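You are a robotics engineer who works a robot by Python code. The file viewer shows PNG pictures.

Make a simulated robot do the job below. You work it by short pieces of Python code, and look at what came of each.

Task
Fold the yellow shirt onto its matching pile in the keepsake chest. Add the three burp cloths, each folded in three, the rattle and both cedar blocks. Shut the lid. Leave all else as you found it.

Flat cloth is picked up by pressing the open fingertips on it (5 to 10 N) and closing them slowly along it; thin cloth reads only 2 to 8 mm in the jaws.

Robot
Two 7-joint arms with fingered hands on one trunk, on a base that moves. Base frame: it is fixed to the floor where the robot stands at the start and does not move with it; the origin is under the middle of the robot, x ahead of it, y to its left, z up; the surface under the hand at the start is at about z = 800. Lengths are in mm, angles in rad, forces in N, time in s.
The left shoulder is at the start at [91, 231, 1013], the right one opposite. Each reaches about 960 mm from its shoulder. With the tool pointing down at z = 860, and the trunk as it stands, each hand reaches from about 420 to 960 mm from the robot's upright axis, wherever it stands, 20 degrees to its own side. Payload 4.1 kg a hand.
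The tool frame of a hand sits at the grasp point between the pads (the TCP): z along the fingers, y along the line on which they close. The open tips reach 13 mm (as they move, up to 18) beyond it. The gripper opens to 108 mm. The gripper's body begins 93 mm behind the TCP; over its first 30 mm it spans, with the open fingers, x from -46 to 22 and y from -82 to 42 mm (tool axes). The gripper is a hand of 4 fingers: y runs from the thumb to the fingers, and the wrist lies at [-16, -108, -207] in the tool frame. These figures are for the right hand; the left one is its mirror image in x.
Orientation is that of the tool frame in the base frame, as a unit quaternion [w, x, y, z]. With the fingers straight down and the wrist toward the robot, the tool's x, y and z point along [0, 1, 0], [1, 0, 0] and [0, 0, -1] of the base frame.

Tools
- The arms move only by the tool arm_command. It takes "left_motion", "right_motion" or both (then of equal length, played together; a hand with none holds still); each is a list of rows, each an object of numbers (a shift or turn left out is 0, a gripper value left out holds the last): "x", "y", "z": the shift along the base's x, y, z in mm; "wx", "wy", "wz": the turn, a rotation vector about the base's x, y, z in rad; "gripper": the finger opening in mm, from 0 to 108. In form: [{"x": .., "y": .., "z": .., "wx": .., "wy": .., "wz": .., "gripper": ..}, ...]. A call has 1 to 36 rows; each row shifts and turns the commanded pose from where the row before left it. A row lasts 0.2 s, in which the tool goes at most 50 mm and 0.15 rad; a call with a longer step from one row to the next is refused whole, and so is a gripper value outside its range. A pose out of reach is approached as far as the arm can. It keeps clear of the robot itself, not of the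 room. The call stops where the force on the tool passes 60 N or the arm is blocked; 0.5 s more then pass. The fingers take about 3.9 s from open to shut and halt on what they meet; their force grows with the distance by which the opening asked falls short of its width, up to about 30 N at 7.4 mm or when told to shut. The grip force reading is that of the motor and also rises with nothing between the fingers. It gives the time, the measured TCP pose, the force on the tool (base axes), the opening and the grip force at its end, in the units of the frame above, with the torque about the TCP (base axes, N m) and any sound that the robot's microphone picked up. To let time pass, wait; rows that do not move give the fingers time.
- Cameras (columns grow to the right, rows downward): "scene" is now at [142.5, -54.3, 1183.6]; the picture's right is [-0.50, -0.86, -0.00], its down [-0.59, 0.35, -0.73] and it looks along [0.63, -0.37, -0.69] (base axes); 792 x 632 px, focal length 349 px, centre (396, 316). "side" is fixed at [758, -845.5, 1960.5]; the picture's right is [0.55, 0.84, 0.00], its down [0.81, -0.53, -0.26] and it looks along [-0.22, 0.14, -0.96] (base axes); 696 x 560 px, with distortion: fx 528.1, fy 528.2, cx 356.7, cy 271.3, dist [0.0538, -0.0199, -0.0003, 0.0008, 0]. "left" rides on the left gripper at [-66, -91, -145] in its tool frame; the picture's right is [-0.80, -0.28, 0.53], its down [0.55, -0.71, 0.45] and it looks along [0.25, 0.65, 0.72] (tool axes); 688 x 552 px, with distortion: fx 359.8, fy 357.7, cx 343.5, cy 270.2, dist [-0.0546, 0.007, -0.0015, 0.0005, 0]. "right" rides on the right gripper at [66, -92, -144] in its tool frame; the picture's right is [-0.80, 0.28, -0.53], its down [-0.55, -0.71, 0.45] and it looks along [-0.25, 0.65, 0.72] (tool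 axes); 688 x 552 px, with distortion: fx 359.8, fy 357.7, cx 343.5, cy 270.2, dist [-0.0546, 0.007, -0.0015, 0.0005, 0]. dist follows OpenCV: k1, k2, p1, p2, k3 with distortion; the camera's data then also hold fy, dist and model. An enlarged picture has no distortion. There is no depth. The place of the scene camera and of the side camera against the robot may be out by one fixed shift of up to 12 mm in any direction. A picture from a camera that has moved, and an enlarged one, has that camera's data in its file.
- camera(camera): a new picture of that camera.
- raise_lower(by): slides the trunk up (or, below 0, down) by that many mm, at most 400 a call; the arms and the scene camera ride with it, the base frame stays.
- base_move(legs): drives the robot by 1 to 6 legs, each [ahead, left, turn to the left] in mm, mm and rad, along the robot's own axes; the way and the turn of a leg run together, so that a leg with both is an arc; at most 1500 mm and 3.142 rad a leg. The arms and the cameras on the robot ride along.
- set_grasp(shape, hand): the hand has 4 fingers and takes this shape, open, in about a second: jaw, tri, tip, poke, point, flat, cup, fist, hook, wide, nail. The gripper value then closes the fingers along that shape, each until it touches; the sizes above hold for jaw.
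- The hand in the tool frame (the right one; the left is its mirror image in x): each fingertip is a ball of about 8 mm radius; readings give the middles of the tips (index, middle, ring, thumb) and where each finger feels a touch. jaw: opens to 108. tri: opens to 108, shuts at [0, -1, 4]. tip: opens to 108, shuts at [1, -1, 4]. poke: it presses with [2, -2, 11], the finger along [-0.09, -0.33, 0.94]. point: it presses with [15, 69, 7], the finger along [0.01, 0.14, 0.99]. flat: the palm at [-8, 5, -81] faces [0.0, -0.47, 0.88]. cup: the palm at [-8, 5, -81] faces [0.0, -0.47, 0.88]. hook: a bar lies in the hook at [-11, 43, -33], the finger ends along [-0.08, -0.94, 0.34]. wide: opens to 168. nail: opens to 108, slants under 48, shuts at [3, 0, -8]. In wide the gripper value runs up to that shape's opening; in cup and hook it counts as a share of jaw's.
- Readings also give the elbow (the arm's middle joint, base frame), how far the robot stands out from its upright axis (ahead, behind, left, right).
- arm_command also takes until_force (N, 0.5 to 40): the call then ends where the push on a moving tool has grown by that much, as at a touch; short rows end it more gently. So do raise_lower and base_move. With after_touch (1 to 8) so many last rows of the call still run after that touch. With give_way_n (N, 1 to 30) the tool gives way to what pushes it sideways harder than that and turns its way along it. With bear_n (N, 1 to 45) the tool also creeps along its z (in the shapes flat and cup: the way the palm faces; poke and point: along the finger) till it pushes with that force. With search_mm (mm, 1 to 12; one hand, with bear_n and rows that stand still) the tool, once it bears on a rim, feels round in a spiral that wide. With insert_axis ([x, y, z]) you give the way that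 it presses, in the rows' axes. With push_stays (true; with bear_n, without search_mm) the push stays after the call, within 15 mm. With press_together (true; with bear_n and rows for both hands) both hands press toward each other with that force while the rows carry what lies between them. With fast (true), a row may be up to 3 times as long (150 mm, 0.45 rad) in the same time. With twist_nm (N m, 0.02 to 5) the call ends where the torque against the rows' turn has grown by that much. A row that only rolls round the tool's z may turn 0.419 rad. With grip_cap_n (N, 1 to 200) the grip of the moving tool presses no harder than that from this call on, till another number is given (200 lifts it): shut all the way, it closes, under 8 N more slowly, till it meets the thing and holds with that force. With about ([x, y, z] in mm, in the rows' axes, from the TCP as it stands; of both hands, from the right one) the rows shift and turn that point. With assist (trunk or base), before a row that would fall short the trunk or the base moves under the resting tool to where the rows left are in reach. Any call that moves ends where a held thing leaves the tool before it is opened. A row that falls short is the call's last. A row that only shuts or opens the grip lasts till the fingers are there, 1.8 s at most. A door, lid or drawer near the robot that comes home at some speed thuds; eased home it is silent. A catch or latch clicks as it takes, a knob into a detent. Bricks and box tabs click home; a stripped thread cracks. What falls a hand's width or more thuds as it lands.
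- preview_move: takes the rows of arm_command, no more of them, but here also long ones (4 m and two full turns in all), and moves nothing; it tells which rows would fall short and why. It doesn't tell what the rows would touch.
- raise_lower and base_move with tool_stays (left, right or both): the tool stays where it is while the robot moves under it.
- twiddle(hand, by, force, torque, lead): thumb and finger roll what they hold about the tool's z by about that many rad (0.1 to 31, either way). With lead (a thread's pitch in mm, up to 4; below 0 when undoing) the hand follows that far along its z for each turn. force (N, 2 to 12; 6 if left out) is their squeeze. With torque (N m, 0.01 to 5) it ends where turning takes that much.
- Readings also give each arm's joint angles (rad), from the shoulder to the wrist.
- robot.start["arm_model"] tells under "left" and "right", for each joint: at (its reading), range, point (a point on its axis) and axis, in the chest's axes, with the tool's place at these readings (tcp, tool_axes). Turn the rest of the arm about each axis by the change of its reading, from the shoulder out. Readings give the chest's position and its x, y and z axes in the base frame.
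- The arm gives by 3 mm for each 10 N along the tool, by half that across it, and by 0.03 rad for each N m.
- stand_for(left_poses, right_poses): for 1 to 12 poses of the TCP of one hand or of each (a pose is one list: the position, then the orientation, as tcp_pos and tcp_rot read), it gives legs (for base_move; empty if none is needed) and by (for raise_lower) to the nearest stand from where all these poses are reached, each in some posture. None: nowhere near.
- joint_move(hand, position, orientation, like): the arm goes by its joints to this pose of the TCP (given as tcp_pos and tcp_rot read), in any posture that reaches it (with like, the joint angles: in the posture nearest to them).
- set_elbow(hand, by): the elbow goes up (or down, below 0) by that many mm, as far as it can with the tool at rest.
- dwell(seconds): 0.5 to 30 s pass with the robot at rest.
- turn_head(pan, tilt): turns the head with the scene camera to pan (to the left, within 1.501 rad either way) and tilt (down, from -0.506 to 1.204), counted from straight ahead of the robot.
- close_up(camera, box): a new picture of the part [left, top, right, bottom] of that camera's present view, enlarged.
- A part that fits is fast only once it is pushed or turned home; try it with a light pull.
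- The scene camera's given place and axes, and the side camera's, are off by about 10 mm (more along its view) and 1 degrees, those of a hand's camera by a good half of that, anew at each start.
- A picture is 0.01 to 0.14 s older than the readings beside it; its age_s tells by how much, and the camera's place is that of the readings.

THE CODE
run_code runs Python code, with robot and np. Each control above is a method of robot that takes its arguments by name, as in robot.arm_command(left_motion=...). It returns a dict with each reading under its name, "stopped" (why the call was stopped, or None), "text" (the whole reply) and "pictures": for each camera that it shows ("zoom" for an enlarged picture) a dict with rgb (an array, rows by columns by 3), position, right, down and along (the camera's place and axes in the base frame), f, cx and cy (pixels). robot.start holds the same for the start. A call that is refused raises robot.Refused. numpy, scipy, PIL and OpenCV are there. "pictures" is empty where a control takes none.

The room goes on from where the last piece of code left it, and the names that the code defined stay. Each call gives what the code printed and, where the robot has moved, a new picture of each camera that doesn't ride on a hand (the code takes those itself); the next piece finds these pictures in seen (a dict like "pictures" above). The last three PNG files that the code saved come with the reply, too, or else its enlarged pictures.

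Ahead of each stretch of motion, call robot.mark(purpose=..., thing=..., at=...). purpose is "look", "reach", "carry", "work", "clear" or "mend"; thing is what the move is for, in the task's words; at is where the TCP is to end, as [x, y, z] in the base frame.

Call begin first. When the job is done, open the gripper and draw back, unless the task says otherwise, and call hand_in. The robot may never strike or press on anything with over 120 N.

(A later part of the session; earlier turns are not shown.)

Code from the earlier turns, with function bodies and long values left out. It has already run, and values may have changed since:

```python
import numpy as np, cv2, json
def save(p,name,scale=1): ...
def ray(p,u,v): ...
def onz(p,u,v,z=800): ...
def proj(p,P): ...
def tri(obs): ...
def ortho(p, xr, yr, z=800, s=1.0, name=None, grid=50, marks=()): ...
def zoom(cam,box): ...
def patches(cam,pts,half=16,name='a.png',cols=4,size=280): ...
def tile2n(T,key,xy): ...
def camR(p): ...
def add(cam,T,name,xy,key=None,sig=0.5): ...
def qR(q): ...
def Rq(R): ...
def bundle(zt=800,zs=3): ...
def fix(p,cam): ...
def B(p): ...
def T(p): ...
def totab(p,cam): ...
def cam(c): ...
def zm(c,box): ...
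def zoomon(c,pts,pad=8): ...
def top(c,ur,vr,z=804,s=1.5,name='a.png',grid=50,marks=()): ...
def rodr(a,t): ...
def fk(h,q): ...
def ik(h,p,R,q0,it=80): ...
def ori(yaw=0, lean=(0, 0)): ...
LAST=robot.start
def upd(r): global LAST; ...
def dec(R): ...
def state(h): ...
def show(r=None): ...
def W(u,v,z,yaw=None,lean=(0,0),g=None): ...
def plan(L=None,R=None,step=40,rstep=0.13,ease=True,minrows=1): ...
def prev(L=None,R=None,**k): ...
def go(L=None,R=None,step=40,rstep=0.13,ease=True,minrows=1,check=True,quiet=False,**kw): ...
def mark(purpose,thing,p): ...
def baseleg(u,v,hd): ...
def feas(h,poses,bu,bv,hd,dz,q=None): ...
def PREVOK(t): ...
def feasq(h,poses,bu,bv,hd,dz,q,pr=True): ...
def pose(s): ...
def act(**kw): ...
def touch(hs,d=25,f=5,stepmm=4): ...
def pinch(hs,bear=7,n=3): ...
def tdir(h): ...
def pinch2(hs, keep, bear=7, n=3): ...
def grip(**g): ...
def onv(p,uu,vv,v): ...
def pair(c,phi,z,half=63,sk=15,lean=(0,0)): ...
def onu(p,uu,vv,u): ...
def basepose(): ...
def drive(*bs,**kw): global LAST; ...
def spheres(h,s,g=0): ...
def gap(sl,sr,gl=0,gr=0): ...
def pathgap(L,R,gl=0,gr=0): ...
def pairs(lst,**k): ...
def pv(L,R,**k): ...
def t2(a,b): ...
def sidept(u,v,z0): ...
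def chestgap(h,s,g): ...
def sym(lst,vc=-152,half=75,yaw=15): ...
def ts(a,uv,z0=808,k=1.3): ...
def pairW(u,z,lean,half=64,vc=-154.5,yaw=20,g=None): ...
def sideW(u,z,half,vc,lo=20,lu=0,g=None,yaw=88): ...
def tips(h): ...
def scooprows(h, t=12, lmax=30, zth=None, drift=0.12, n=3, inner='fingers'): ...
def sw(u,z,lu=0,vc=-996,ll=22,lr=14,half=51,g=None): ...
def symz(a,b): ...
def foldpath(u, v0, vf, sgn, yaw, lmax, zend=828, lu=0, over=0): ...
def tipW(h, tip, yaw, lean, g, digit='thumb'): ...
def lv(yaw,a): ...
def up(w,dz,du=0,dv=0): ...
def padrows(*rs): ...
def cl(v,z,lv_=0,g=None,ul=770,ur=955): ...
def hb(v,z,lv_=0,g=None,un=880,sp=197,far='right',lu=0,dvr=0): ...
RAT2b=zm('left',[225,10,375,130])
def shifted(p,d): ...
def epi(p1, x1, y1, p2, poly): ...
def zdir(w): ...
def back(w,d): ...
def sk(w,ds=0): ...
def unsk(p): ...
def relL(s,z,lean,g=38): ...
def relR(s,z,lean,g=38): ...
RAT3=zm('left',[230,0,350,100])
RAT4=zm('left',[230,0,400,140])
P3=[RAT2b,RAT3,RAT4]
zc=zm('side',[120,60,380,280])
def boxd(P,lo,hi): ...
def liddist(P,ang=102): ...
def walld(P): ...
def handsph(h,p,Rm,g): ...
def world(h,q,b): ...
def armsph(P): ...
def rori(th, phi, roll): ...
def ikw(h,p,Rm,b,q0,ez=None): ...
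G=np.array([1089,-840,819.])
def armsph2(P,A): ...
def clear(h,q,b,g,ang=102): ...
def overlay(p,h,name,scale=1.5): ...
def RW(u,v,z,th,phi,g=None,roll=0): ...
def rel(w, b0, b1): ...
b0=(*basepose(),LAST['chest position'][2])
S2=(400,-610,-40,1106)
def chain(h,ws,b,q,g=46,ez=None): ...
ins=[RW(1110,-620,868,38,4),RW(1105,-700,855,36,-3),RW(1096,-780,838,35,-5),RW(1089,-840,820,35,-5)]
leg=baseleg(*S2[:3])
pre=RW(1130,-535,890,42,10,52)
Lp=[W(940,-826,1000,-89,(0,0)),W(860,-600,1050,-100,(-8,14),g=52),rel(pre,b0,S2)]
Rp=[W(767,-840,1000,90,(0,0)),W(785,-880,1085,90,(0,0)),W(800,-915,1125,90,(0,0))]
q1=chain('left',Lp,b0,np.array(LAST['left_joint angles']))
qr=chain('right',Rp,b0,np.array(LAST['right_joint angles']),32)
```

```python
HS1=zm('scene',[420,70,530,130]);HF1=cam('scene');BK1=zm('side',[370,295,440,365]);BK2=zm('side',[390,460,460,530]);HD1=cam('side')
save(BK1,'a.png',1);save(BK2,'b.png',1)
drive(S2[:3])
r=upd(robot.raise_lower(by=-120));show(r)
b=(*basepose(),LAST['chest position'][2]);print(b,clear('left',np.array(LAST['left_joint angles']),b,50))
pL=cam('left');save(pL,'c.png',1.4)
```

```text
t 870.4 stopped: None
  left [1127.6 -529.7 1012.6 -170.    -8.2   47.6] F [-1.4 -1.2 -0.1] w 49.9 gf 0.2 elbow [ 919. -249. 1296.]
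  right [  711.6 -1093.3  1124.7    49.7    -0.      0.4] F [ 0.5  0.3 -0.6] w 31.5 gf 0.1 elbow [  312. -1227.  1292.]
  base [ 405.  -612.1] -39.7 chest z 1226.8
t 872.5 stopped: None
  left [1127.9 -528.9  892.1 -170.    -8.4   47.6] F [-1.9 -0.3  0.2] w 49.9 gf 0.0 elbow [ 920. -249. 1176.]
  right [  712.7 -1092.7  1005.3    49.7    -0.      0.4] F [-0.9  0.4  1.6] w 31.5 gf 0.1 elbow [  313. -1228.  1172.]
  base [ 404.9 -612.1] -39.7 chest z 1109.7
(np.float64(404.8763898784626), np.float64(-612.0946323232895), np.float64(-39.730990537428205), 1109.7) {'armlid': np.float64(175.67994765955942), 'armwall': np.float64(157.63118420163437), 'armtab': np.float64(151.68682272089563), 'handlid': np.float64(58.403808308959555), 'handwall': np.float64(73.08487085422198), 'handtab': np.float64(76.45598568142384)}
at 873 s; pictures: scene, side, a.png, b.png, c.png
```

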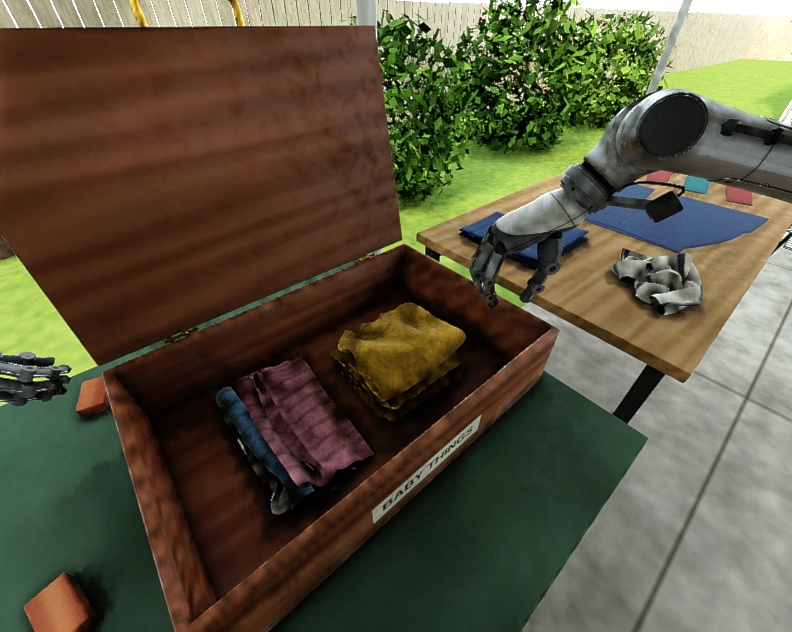

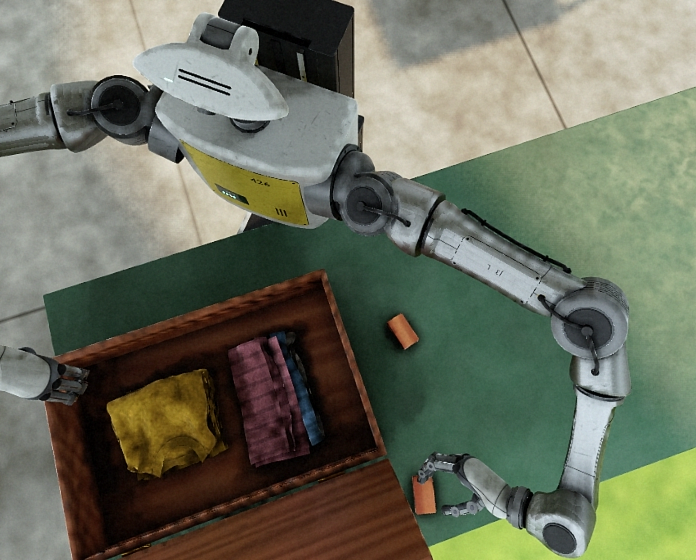

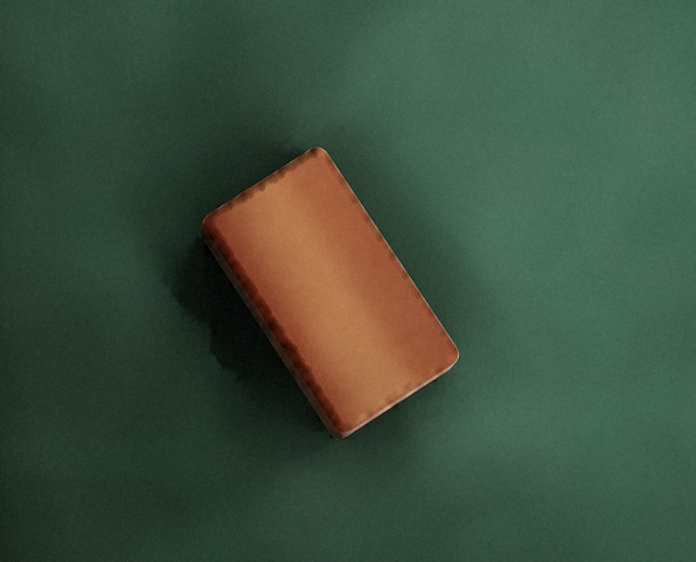

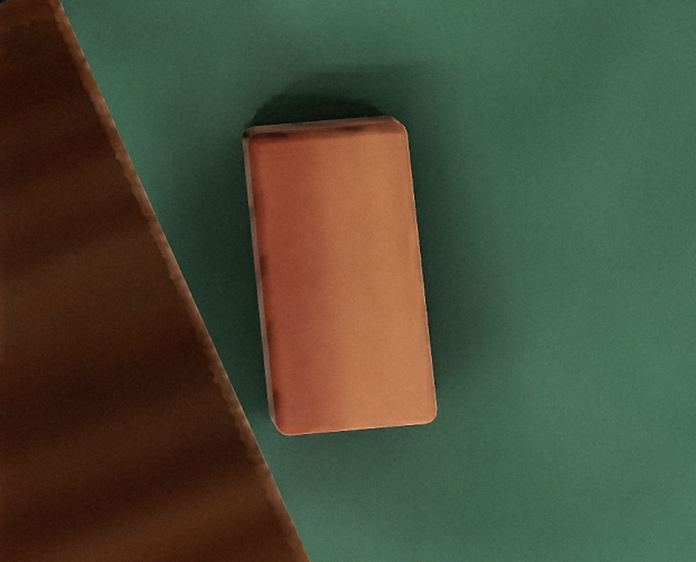

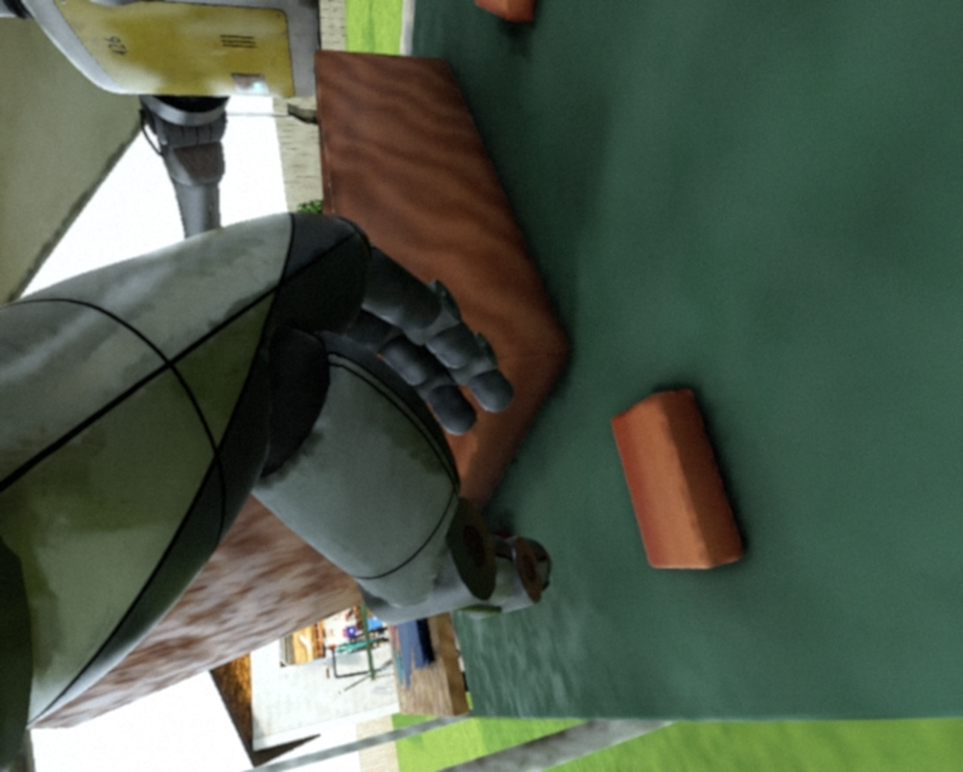

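```python
print(onz(pL,568/1.4,352/1.4,800),onz(pL,445/1.4,60/1.4,800))
BK3=pL
ins=[RW(1130,-615,875,39,3),RW(1125,-690,858,36,-3)]
qn=chain('left',ins,b,np.array(LAST['left_joint angles']),52)
go(L=ins,step=25)
b=(*basepose(),LAST['chest position'][2]);print(LAST['left_joint angles'],{k:round(v) for k,v in clear('left',np.array(LAST['left_joint angles']),b,50).items()})
pL=cam('left');save(pL,'a.png',1.4)
```

```text
[1027.69339781 -597.64838833  800.        ] [ 662.12809023 -592.66980421  800.        ]
   [1130. -615.  875. -177.   -3.   51.] e 0.0 [ 1.04  1.52 -1.65  1.25 -0.17  1.43 -0.14] elb [ 962. -299. 1144.] [119, 157, 123, 16, 38, 56]
   [1125. -690.  858. -183.    3.   54.] e 0.0 [ 1.08  1.35 -1.65  1.16 -0.18  1.45 -0.17] elb [ 987. -353. 1114.] [94, 130, 97, 20, 34, 39]
t 874.7 stopped: None
  left [1125.5 -690.7  857.8 -182.7    2.6   54.1] F [-0.8 -0.2  0.2] w 49.9 gf 0.0 elbow [ 983. -352. 1114.]
  right [  712.9 -1093.   1004.8    49.7    -0.      0.4] F [-1.3  1.4  1.1] w 31.5 gf 0.1 elbow [  313. -1228.  1171.]
  base [ 404.8 -612.1] -39.7 chest z 1107.9
[1.091, 1.349, -1.658, 1.147, -0.168, 1.452, -0.169] {'armlid': 96, 'armwall': 133, 'armtab': 100, 'handlid': 21, 'handwall': 39, 'handtab': 43}
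at 875 s; pictures: scene, side, a.png
```

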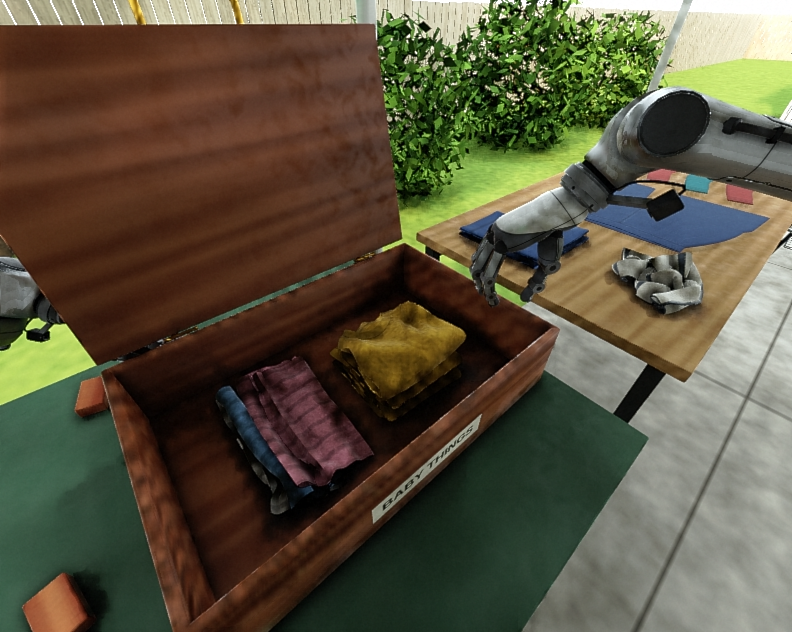

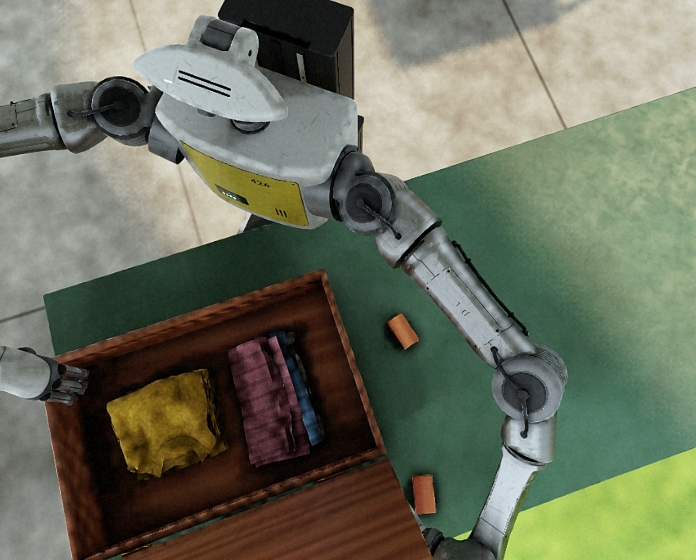

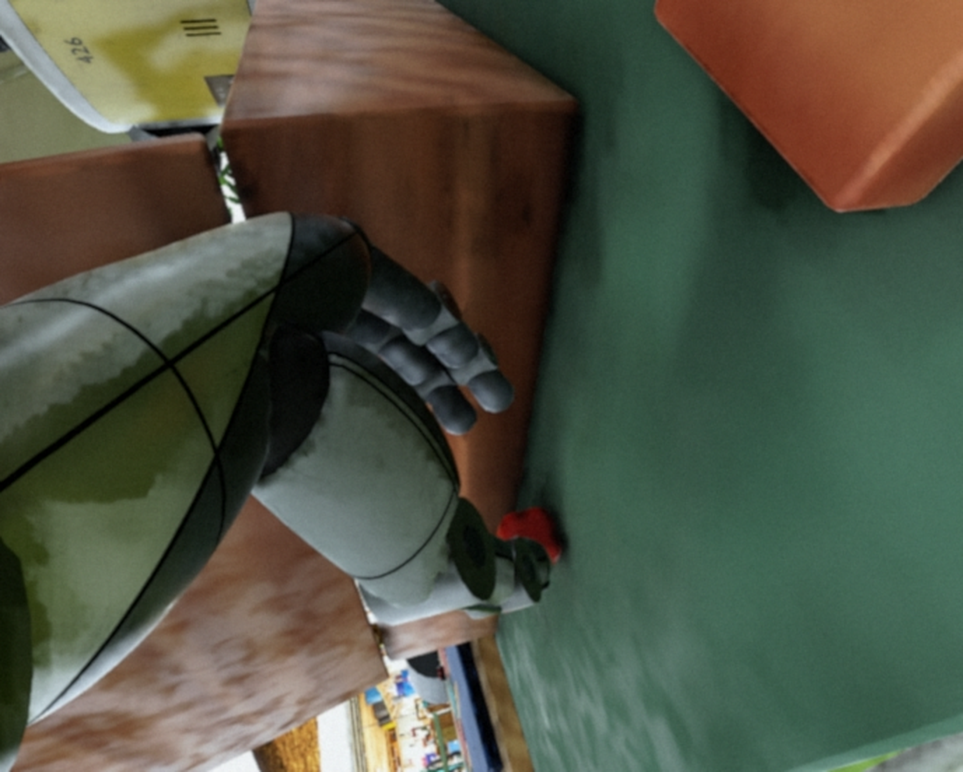

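```python
RAT5=zm('left',[330,335,440,445]);save(RAT5,'a.png',1.2)
print('chest corner',onz(pL,578/1.4,99/1.4,800),tri([(pL,578/1.4,99/1.4),(RAT2b,665/1.2,540/1.2),(RAT3,625/1.2,476/1.2),(RAT4,669/1.2,640/1.2)]))
print('wall foot',[onz(pL,x/1.4,y/1.4,800).round() for x,y in ((560,245),(535,400),(522,480))])
print('rim corner',onu(pL,222/1.4,128/1.4,1030),onv(pL,222/1.4,128/1.4,-603),'lid corner',onv(pL,205/1.4,135/1.4,-603),onv(pL,228/1.4,220/1.4,-603))
RAT5f=pL
```

```text
chest corner [1034.90032476 -594.60728421  800.        ] (array([1027.08084326, -600.17876539,  804.77349451]), [8.8, 1.7, 2.9, 4.6])
wall foot [array([1038., -653.,  800.]), array([1036., -756.,  800.]), array([1035., -840.,  800.])]
rim corner [1030.         -597.82147729  924.04222841] [1012.44562081 -603.          927.01757341] lid corner [1018.58897855 -603.          932.15990575] [1087.5207908 -603.         919.3994988]
at 875 s; pictures: a.png
```

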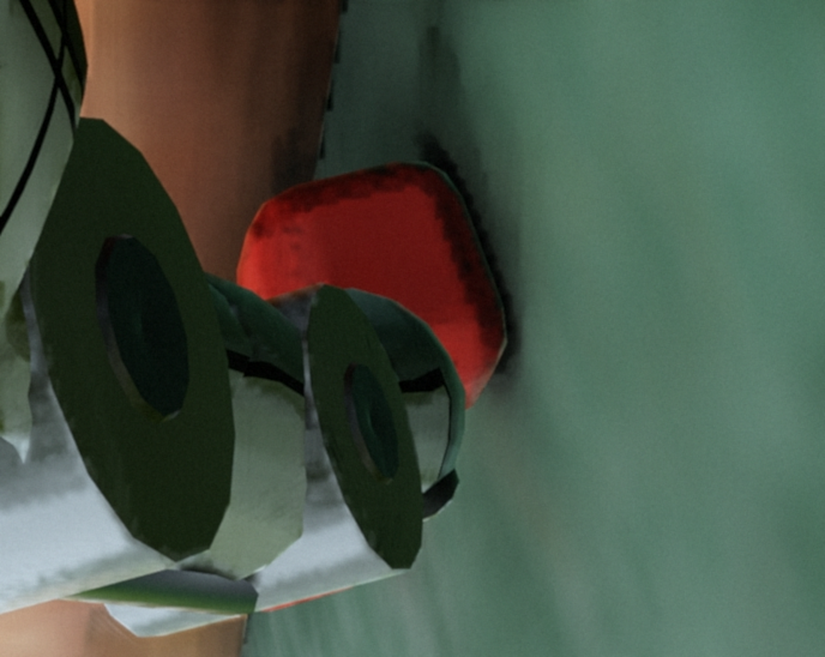

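```python
for k,a,v in (('br',(440,170),[(400,362),(411,292),(474,500)]),('bl',(505,337),[(337,410),(353,338),(437,527)]),('tr',(258,212),[(345,285),(358,215),(443,462)])):
    print(k,tri([(RAT5,a[0]/1.2,a[1]/1.2)]+[(p,x/1.2,y/1.2) for p,(x,y) in zip(P3,v)]),[onz(RAT5,a[0]/1.2,a[1]/1.2,z).round() for z in ((802,805) if k!='tr' else (830,833))])
print(RAT5['position'])
```

```text
br (array([1071.72809878, -824.00034856,  806.37755858]), [8.5, 3.2, 3.0, 2.8]) [array([1077., -810.,  802.]), array([1082., -801.,  805.])]
bl (array([1097.48418397, -828.04585053,  806.15909952]), [8.7, 3.8, 2.9, 2.9]) [array([1103., -813.,  802.]), array([1106., -804.,  805.])]
tr (array([1071.82856669, -823.62783383,  834.58499837]), [7.7, 2.8, 3.1, 2.3]) [array([1077., -810.,  830.]), array([1084., -797.,  833.])]
[1218.85996632 -542.1079933   892.03177957]
at 875 s; pictures: none, as the robot has not moved
```

```python
ins=[RW(1115,-740,846,35,-6),RW(1102,-785,832,35,-7)]
qn=chain('left',ins+[RW(1093,-815,823,35,-7),RW(1091,-827,820,35,-7)],b,np.array(LAST['left_joint angles']),50)
go(L=ins,step=18)
b=(*basepose(),LAST['chest position'][2]);print(LAST['left_joint angles'],{k:round(v) for k,v in clear('left',np.array(LAST['left_joint angles']),b,50).items()})
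print(tips('left'))
RAT6=zm('left',[290,230,470,450]);save(RAT6,'a.png',1.3);save(cam('left'),'b.png',1.3)
```

```text
[1115. -740.  846. -186.    6.   55.] e 0.0 [ 1.11  1.25 -1.66  1.11 -0.18  1.44 -0.17] elb [ 998. -389. 1097.] [90, 121, 81, 22, 27, 27]
   [1102. -785.  832. -187.    7.   55.] e 0.0 [ 1.12  1.16 -1.66  1.09 -0.18  1.39 -0.15] elb [1004. -419. 1084.] [73, 108, 66, 19, 14, 13]
   [1093. -815.  823. -187.    7.   55.] e 0.0 [ 1.13  1.11 -1.66  1.09 -0.18  1.35 -0.13] elb [1006. -439. 1076.] [52, 89, 57, 22, 5, 4]
   [1091. -827.  820. -187.    7.   55.] e 0.0 [ 1.14  1.08 -1.66  1.07 -0.17  1.34 -0.12] elb [1007. -448. 1072.] [45, 82, 54, 24, 3, 1]
t 876.5 stopped: None
  left [1101.9 -785.5  832.1 -187.     6.8   54.1] F [-0.6 -0.4 -0.2] w 49.9 gf 0.0 elbow [ 998. -418. 1083.]
  right [  712.8 -1093.3  1004.6    49.8    -0.      0.4] F [-1.   1.5  0.6] w 31.5 gf 0.1 elbow [  313. -1228.  1172.]
  base [ 404.9 -612.1] -39.7 chest z 1107.9
[1.121, 1.155, -1.639, 1.075, -0.194, 1.401, -0.127] {'armlid': 72, 'armwall': 110, 'armtab': 71, 'handlid': 19, 'handwall': 18, 'handtab': 18}
[[1068.9 -779.8  821.9]
 [1066.4 -789.7  838.3]
 [1066.  -796.6  854.1]
 [1135.1 -794.   832.6]]
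at 876 s; pictures: scene, side, a.png, b.png
```

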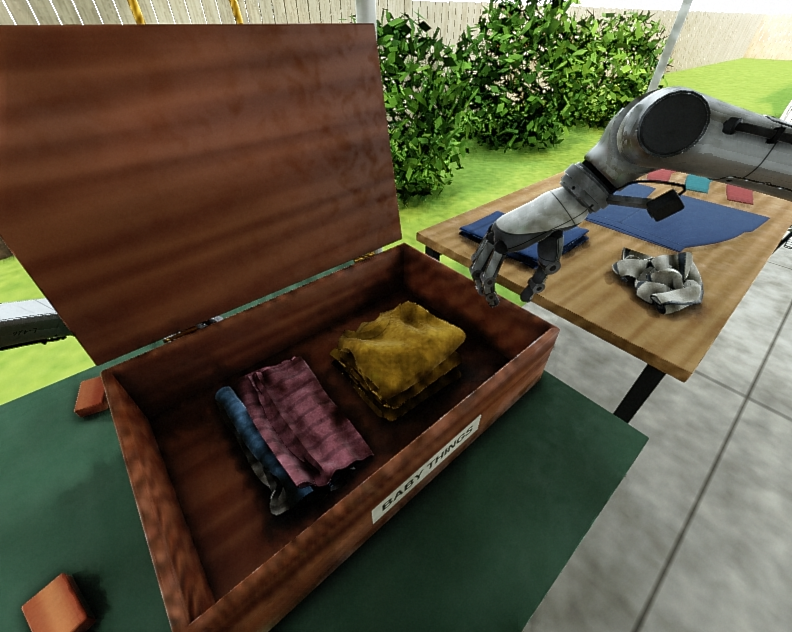

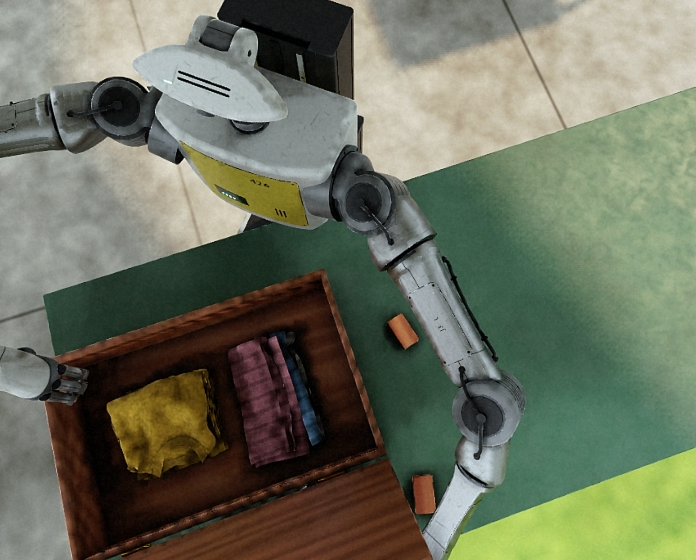

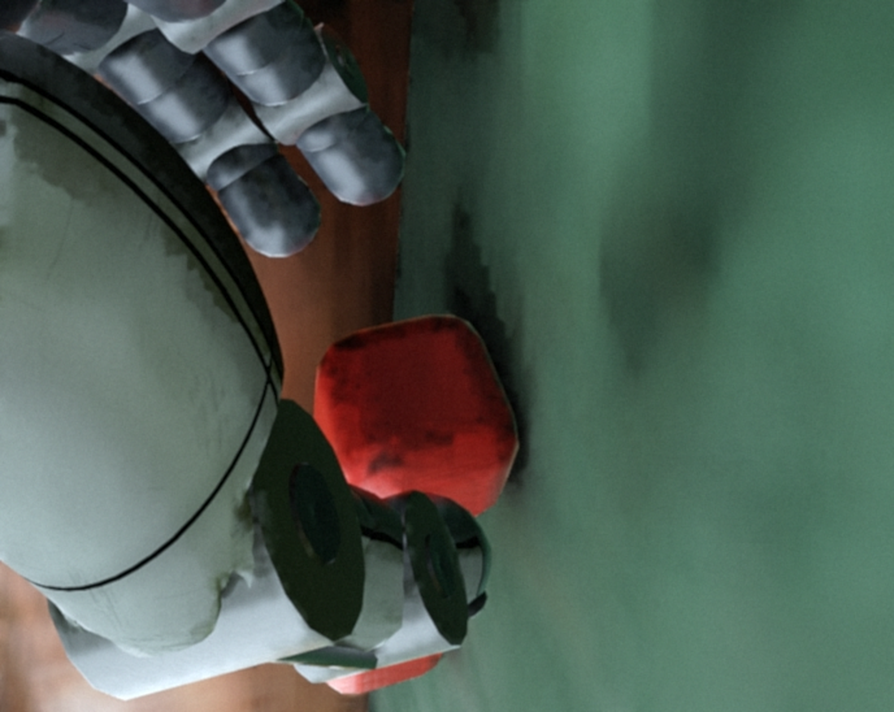

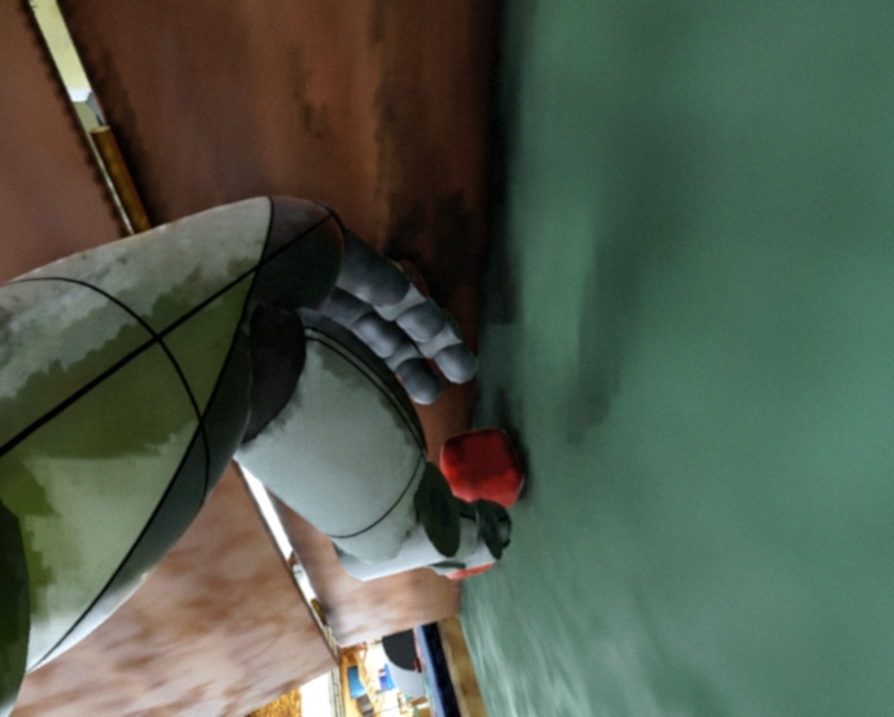

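```python
for k,a,a5,v in (('br',(465,320),(440,170),[(400,362),(411,292),(474,500)]),('bl',(517,440),(505,337),[(337,410),(353,338),(437,527)]),('tr',(328,350),(258,212),[(345,285),(358,215),(443,462)])):
    print(k,tri([(RAT6,a[0]/1.3,a[1]/1.3),(RAT5,a5[0]/1.2,a5[1]/1.2)]),tri([(RAT6,a[0]/1.3,a[1]/1.3),(RAT2b,v[0][0]/1.2,v[0][1]/1.2)]),[onz(RAT6,a[0]/1.3,a[1]/1.3,z).round() for z in ((801,804) if k!='tr' else (828,832))])
print('far bottom edge of outer face',onz(RAT6,485/1.3,512/1.3,802).round(),'far cube',onz(RAT6,440/1.3,660/1.3,802).round())
print('wall',[onz(RAT6,x/1.3,y/1.3,800).round() for x,y in ((411,30),(397,290))])
print('tips seen',[proj(RAT6,t)*1.3 for t in tips('left')])
```

```text
br (array([1073.13375725, -818.03465212,  799.13204202]), [0.3, 0.3]) (array([1073.31839773, -818.74578021,  804.78111796]), [5.9, 5.9]) [array([1077., -812.,  801.]), array([1084., -804.,  804.])]
bl (array([1097.83641786, -824.17104434,  797.96332591]), [0.3, 0.3]) (array([1099.45332889, -822.22187523,  804.8856372 ]), [6.2, 6.2]) [array([1103., -815.,  801.]), array([1108., -807.,  804.])]
tr (array([1071.27902413, -820.2397337 ,  826.95651908]), [0.6, 0.6]) (array([1072.41198244, -820.23325543,  832.22333495]), [5.7, 5.7]) [array([1077., -813.,  828.]), array([1091., -794.,  832.])]
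far bottom edge of outer face [1098. -846.  802.] far cube [1088. -932.  802.]
wall [array([1037., -772.,  800.]), array([1038., -847.,  800.])]
tips seen [array([349.04928551, 187.2216811 ]), array([256.3067034 , 235.75276617]), array([171.65325947, 278.55082069]), array([411.98504779, 595.73011822])]
at 876 s; pictures: none, as the robot has not moved
```

```python
ins=[RW(1094,-811,824,36,-8),RW(1090,-834,820.5,36,-8)]
qn=chain('left',ins,b,np.array(LAST['left_joint angles']),50)
go(L=ins,step=8,until_force=8)
print(tips('left'),LAST.get('left_touch'))
RAT7=zm('left',[270,200,450,420]);save(RAT7,'a.png',1.3)
```

```text
[1094. -811.  824. -188.    8.   53.] e 0.0 [ 1.13  1.1  -1.65  1.07 -0.21  1.38 -0.11] elb [1006. -440. 1075.] [54, 91, 61, 21, 6, 5]
   [1090. -834.  820. -188.    8.   53.] e 0.0 [ 1.14  1.06 -1.65  1.04 -0.2   1.36 -0.1 ] elb [1008. -457. 1070.] [38, 80, 57, 23, 2, 2]
t 878.7 stopped: stopped in row 6 (left hand): the force on the tool changed by as much as was asked; the commanded pose now lies on the row's line, as far along as the tool got
  left [1096.1 -812.7  823.6 -188.6    8.5   54. ] F [ 5.  -0.8  0.6] w 50.9 gf 0.1 elbow [1000. -444. 1072.]
  right [  713.3 -1093.1  1004.6    49.7    -0.1     0.4] F [-0.3  1.9 -0.2] w 31.5 gf 0.0 elbow [  313. -1228.  1172.]
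  base [ 404.9 -612.2] -39.7 chest z 1107.9
  ! left_touch: [-, [11.2, 66.3, -36.0], -, -]
[[1063.3 -806.   813.5]
 [1062.2 -816.5  829.8]
 [1059.9 -822.7  845.7]
 [1129.  -822.1  824. ]] [None, [11.2, 66.3, -36.0], None, None]
at 879 s; pictures: scene, side, a.png
```

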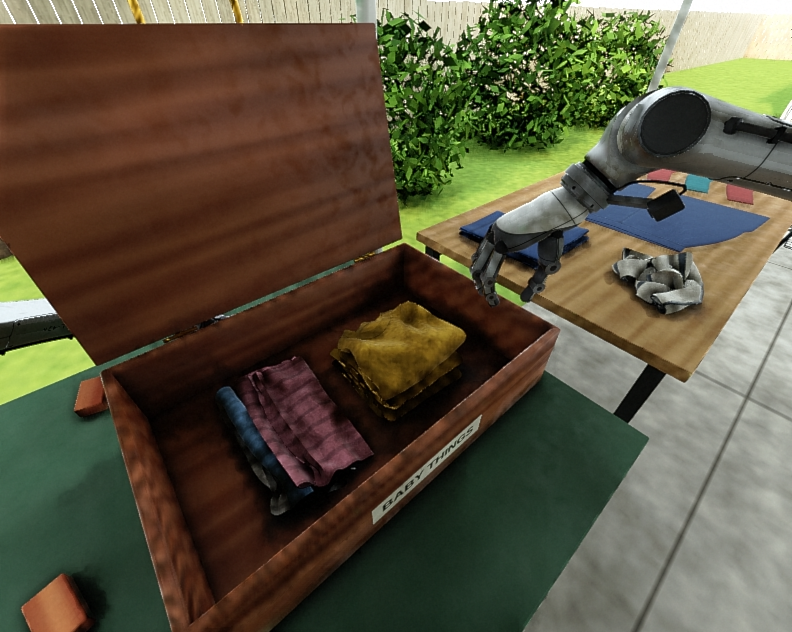

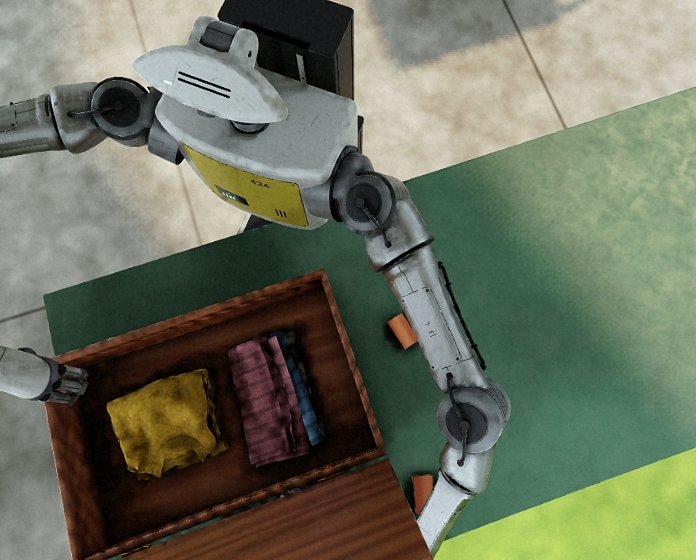

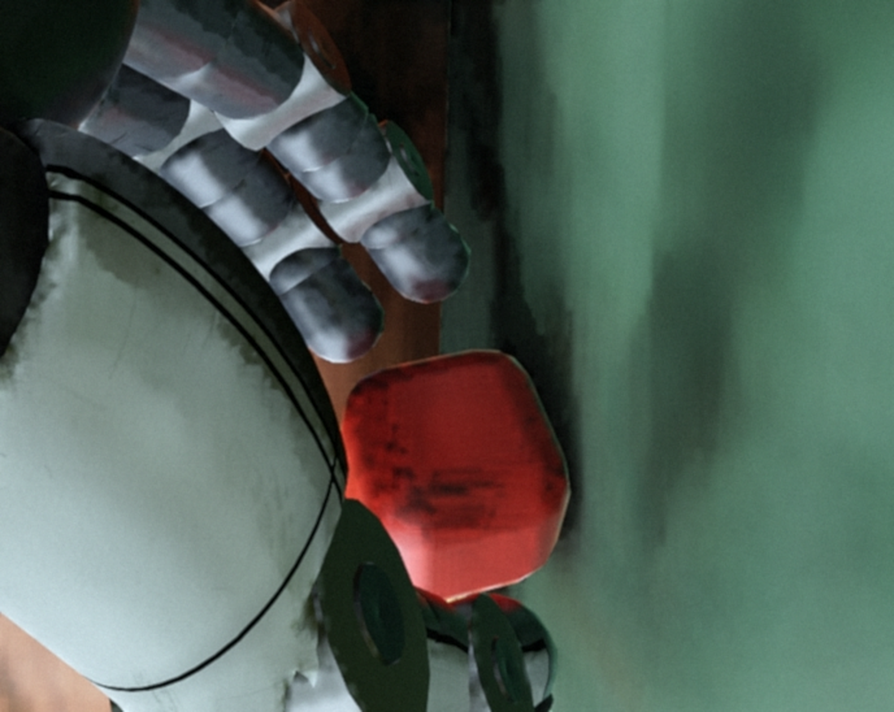

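```python
def handsph(h,p,Rm,g):
    P=[]
    for x in (9,-10,-28): P+=[(x,8+g/2,4,9),(x,24+g*.42,-18,11),(x,44.5+g*.2,-38,12),(x,38+g*.1,-62,12),(x,30,-90,14)]
    P+=[(-10,0,-110,34),(-12,-40,-135,36),(-14,-70,-165,42),(-16,-108,-207,58),(0,-8-g/2,3,9),(0,-26-g*.38,-22,12),(0,-48-g*.15,-58,16),(-5,-55,-100,22),(66,-92,-144,22),(42,-95,-170,12)]
    P=np.array(P,float)
    if h=='left': P[:,0]*=-1
    return p+P[:,:3]@Rm.T,P[:,3]
def hgap(h,w,g):
    s=w['s'];P,r=handsph(h,s[:3],ori(s[3],s[4:]),g);return round((walld(P)-r).min(),1),round((liddist(P)-r).min(),1),round((P[:,2]-r).min(),1)
print(hgap('left',dict(s=state('left')),51))
ins=[RW(1100,-813,823,36,-12,64,3),RW(1098,-826,821,36,-14,64,4),RW(1097,-839,819.5,36,-14,64,4)]
qn=chain('left',ins,b,np.array(LAST['left_joint angles']),64)
for w in ins:
    s=w['s'];Rm=ori(s[3],s[4:]);print(hgap('left',w,64),[(s[:3]+Rm@np.array(t)).round() for t in ((-9,40,4),(10,40,4),(3,-40,3))])
go(L=ins[:1],minrows=3)
print(tips('left'),LAST.get('left_touch'))
save(zm('left',[270,200,450,420]),'a.png',1.3)
```

```text
(np.float64(-2.5), np.float64(23.3), np.float64(805.1))
   [1100. -813.  823. -190.   13.   52.] e 0.0 [ 1.14  1.01 -1.67  0.89 -0.19  1.55 -0.13] elb [1007. -471. 1061.] [40, 85, 55, 29, 2, 6]
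   [1098. -826.  821. -192.   16.   52.] e 0.0 [ 1.15  0.95 -1.69  0.8  -0.19  1.61 -0.13] elb [1006. -494. 1053.] [20, 69, 51, 31, 2, 5]
   [1097. -839.  820. -192.   16.   52.] e 0.0 [ 1.16  0.92 -1.69  0.77 -0.18  1.61 -0.13] elb [1005. -506. 1049.] [9, 60, 50, 31, 1, 4]
(np.float64(2.3), np.float64(28.7), np.float64(806.5)) [array([1061., -803.,  815.]), array([1059., -814.,  831.]), array([1138., -825.,  822.])]
(np.float64(2.0), np.float64(30.8), np.float64(805.2)) [array([1059., -814.,  814.]), array([1057., -825.,  830.]), array([1136., -840.,  819.])]
(np.float64(1.0), np.float64(31.3), np.float64(803.7)) [array([1058., -827.,  813.]), array([1056., -838.,  828.]), array([1135., -853.,  817.])]
t 879.9 stopped: None
  left [1098.4 -813.3  822.7 -190.3   12.5   52. ] F [ 2.2 -2.  -0.9] w 66.9 gf 0.0 elbow [1001. -466. 1065.]
  right [  713.  -1093.3  1004.5    49.7    -0.1     0.4] F [-0.5  1.4 -0.6] w 31.5 gf 0.0 elbow [  313. -1227.  1172.]
  base [ 404.8 -612.1] -39.7 chest z 1107.9
  ! left_touch: [-, [10.5, 71.9, -38.4], -, -]
[[1059.5 -804.1  814.6]
 [1053.9 -813.5  830.1]
 [1056.3 -821.4  846. ]
 [1136.6 -825.8  822. ]] [None, [10.5, 71.9, -38.4], None, None]
at 880 s; pictures: scene, side, a.png
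```

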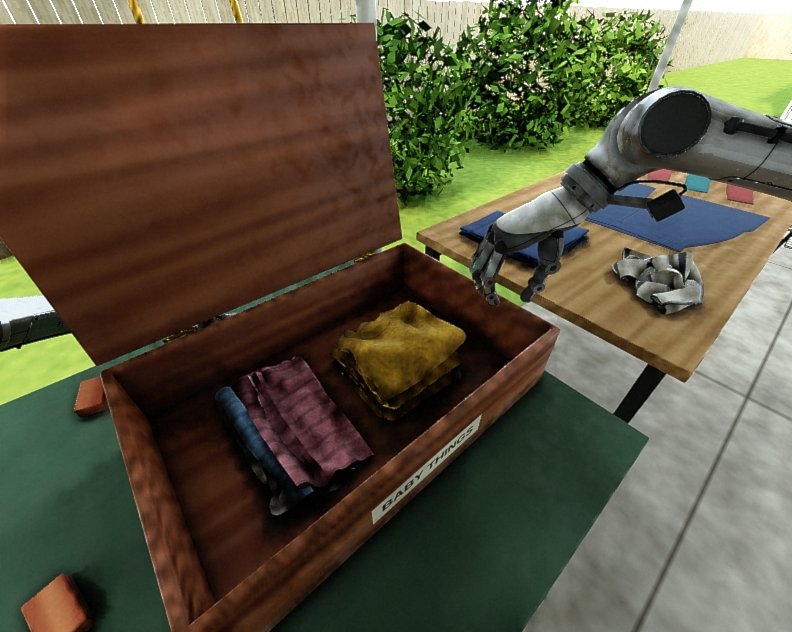

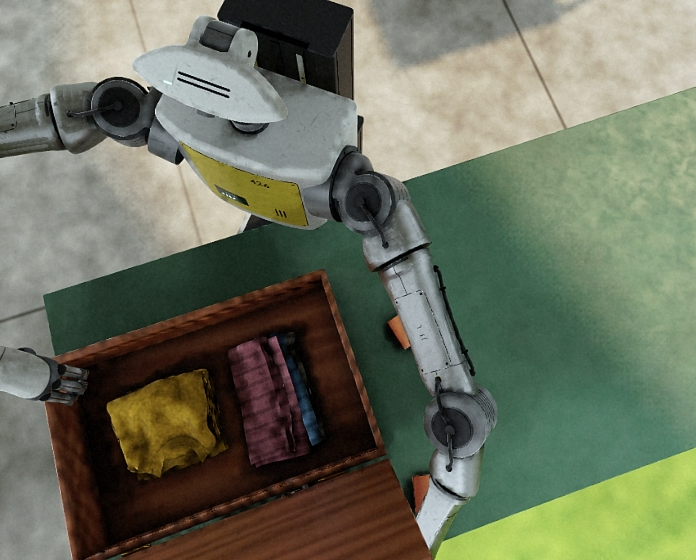

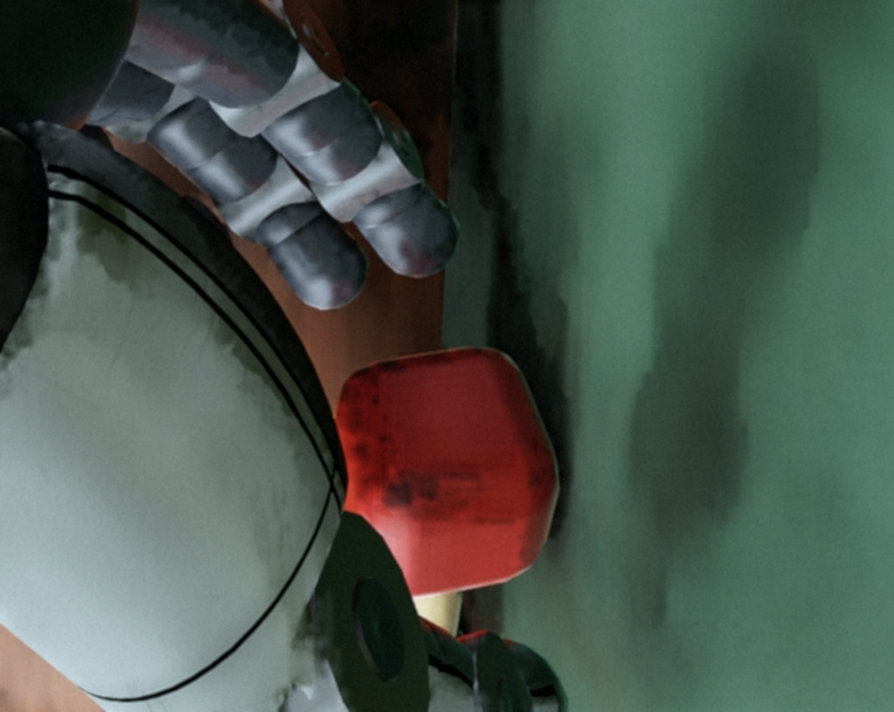

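```python
q=np.array(LAST['left_joint angles']);b=(*basepose(),LAST['chest position'][2])
x,Rx,P,A=world('left',q,b);a,ra=armsph2(P,A);d=liddist(a)-ra;i=d.argmin();print(x,state('left')[:3],i,a[i].round(),ra[i],d.round())
for w in (RW(1100,-836,820,36,-12,64,3),RW(1100,-836,820,33,-12,64,3),RW(1100,-836,820,33,-10,64,5)):
    chain('left',[w],b,q,66);s=w['s'];Rm=ori(s[3],s[4:]);print(hgap('left',w,66),[(s[:3]+Rm@np.array(t)).round() for t in ((-9,40,4),(10,42,4),(3,-40,3))])
save(zm('side',[380,430,520,560]),'a.png',1.2)
save(zm('scene',[0,250,130,400]),'b.png',1.2)
RAT8=zm('left',[270,200,450,420])
print([onz(RAT8,x/1.3,y/1.3,800).round(1) for x,y in ((500,352),(558,478),(527,572))],tri([(RAT8,500/1.3,352/1.3),(RAT5,440/1.2,170/1.2),(RAT6,465/1.3,320/1.3)]))
```

```text
[1102.72006413 -813.9203903   828.07539466] [1098.43163731 -813.28488745  822.7       ] 8 [1100. -510. 1022.] 54.0 [394. 322. 252. 185. 126.  84.  70.  53.  42.  48.  46.  47.  53.  62.  74.  87. 102. 117. 132. 147. 141. 132. 124.  96.]
   [1100. -836.  820. -190.   13.   52.] e 0.0 [ 1.15  0.95 -1.67  0.83 -0.19  1.56 -0.12] elb [1006. -493. 1054.] [19, 68, 52, 31, 2, 4]
(np.float64(1.9), np.float64(30.9), np.float64(803.5)) [array([1061., -826.,  812.]), array([1057., -836.,  828.]), array([1138., -848.,  819.])]
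   [1100. -836.  820. -190.   14.   55.] e 0.0 [ 1.13  0.95 -1.65  0.82 -0.16  1.56 -0.16] elb [1005. -489. 1047.] [23, 65, 42, 34, 2, 3]
(np.float64(2.4), np.float64(33.7), np.float64(803.4)) [array([1061., -826.,  812.]), array([1057., -836.,  828.]), array([1138., -848.,  819.])]
   [1100. -836.  820. -187.   13.   56.] e 0.0 [ 1.12  0.96 -1.65  0.84 -0.14  1.55 -0.13] elb [1005. -485. 1045.] [27, 65, 38, 33, 3, 5]
(np.float64(3.1), np.float64(33.2), np.float64(804.9)) [array([1060., -827.,  814.]), array([1058., -837.,  830.]), array([1139., -847.,  817.])]
[array([1073.1, -816.5,  800. ]), array([1102.4, -817.2,  800. ]), array([1094.8, -849.9,  800. ])] (array([1074.98374589, -814.96593624,  800.35316553]), [0.3, 0.3, 0.6])
at 880 s; pictures: a.png, b.png
```

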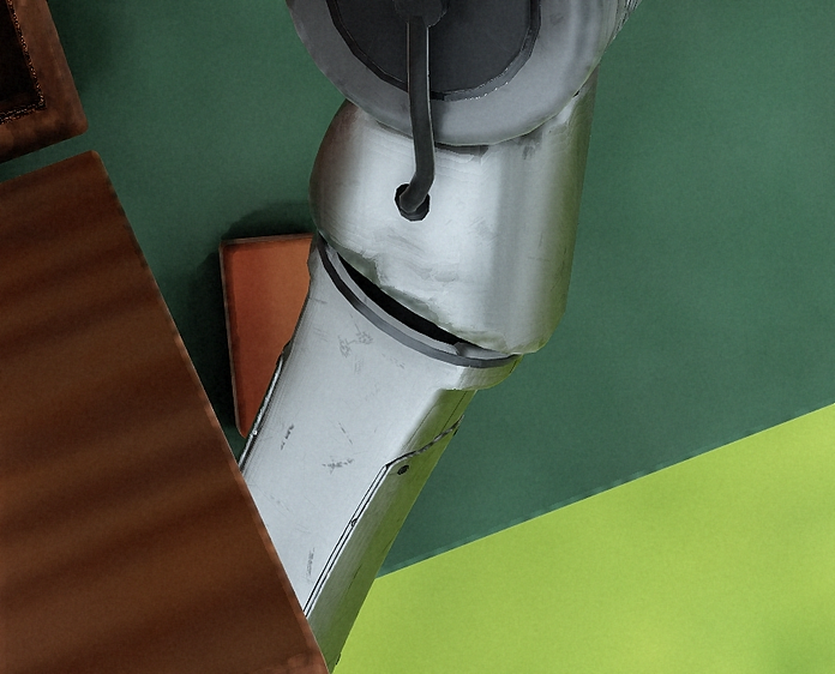

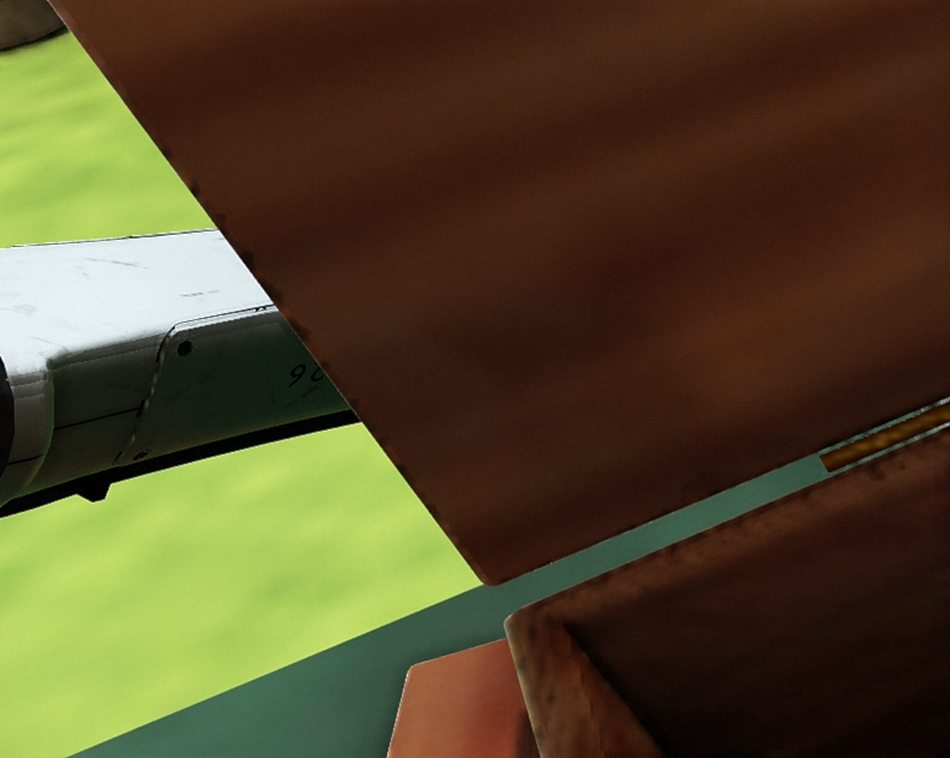

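```python
go(L=[RW(1101,-824,821,35,-11.5,None,3.5),RW(1100.5,-835.5,819.5,34,-11,None,4)],step=6,until_force=8)
print(tips('left'),LAST.get('left_touch'))
b=(*basepose(),LAST['chest position'][2]);print({k:round(v) for k,v in clear('left',np.array(LAST['left_joint angles']),b,64).items()})
save(zm('left',[270,200,450,420]),'a.png',1.3)
```

```text
t 881.9 stopped: None
  left [1099.7 -834.4  820.  -189.    13.2   54.3] F [-1.1  0.3  0.4] w 64.6 gf 0.1 elbow [ 999. -485. 1050.]
  right [  712.6 -1093.6  1004.5    49.7    -0.1     0.4] F [-0.9  1.5 -0.4] w 31.5 gf 0.1 elbow [  313. -1228.  1172.]
  base [ 404.9 -612.2] -39.7 chest z 1107.9
[[1060.5 -826.   812.6]
 [1059.4 -835.6  828.7]
 [1058.4 -842.2  844.8]
 [1138.  -846.5  818.6]] None
{'armlid': 24, 'armwall': 68, 'armtab': 48, 'handlid': 32, 'handwall': 7, 'handtab': 8}
at 882 s; pictures: scene, side, a.png
```

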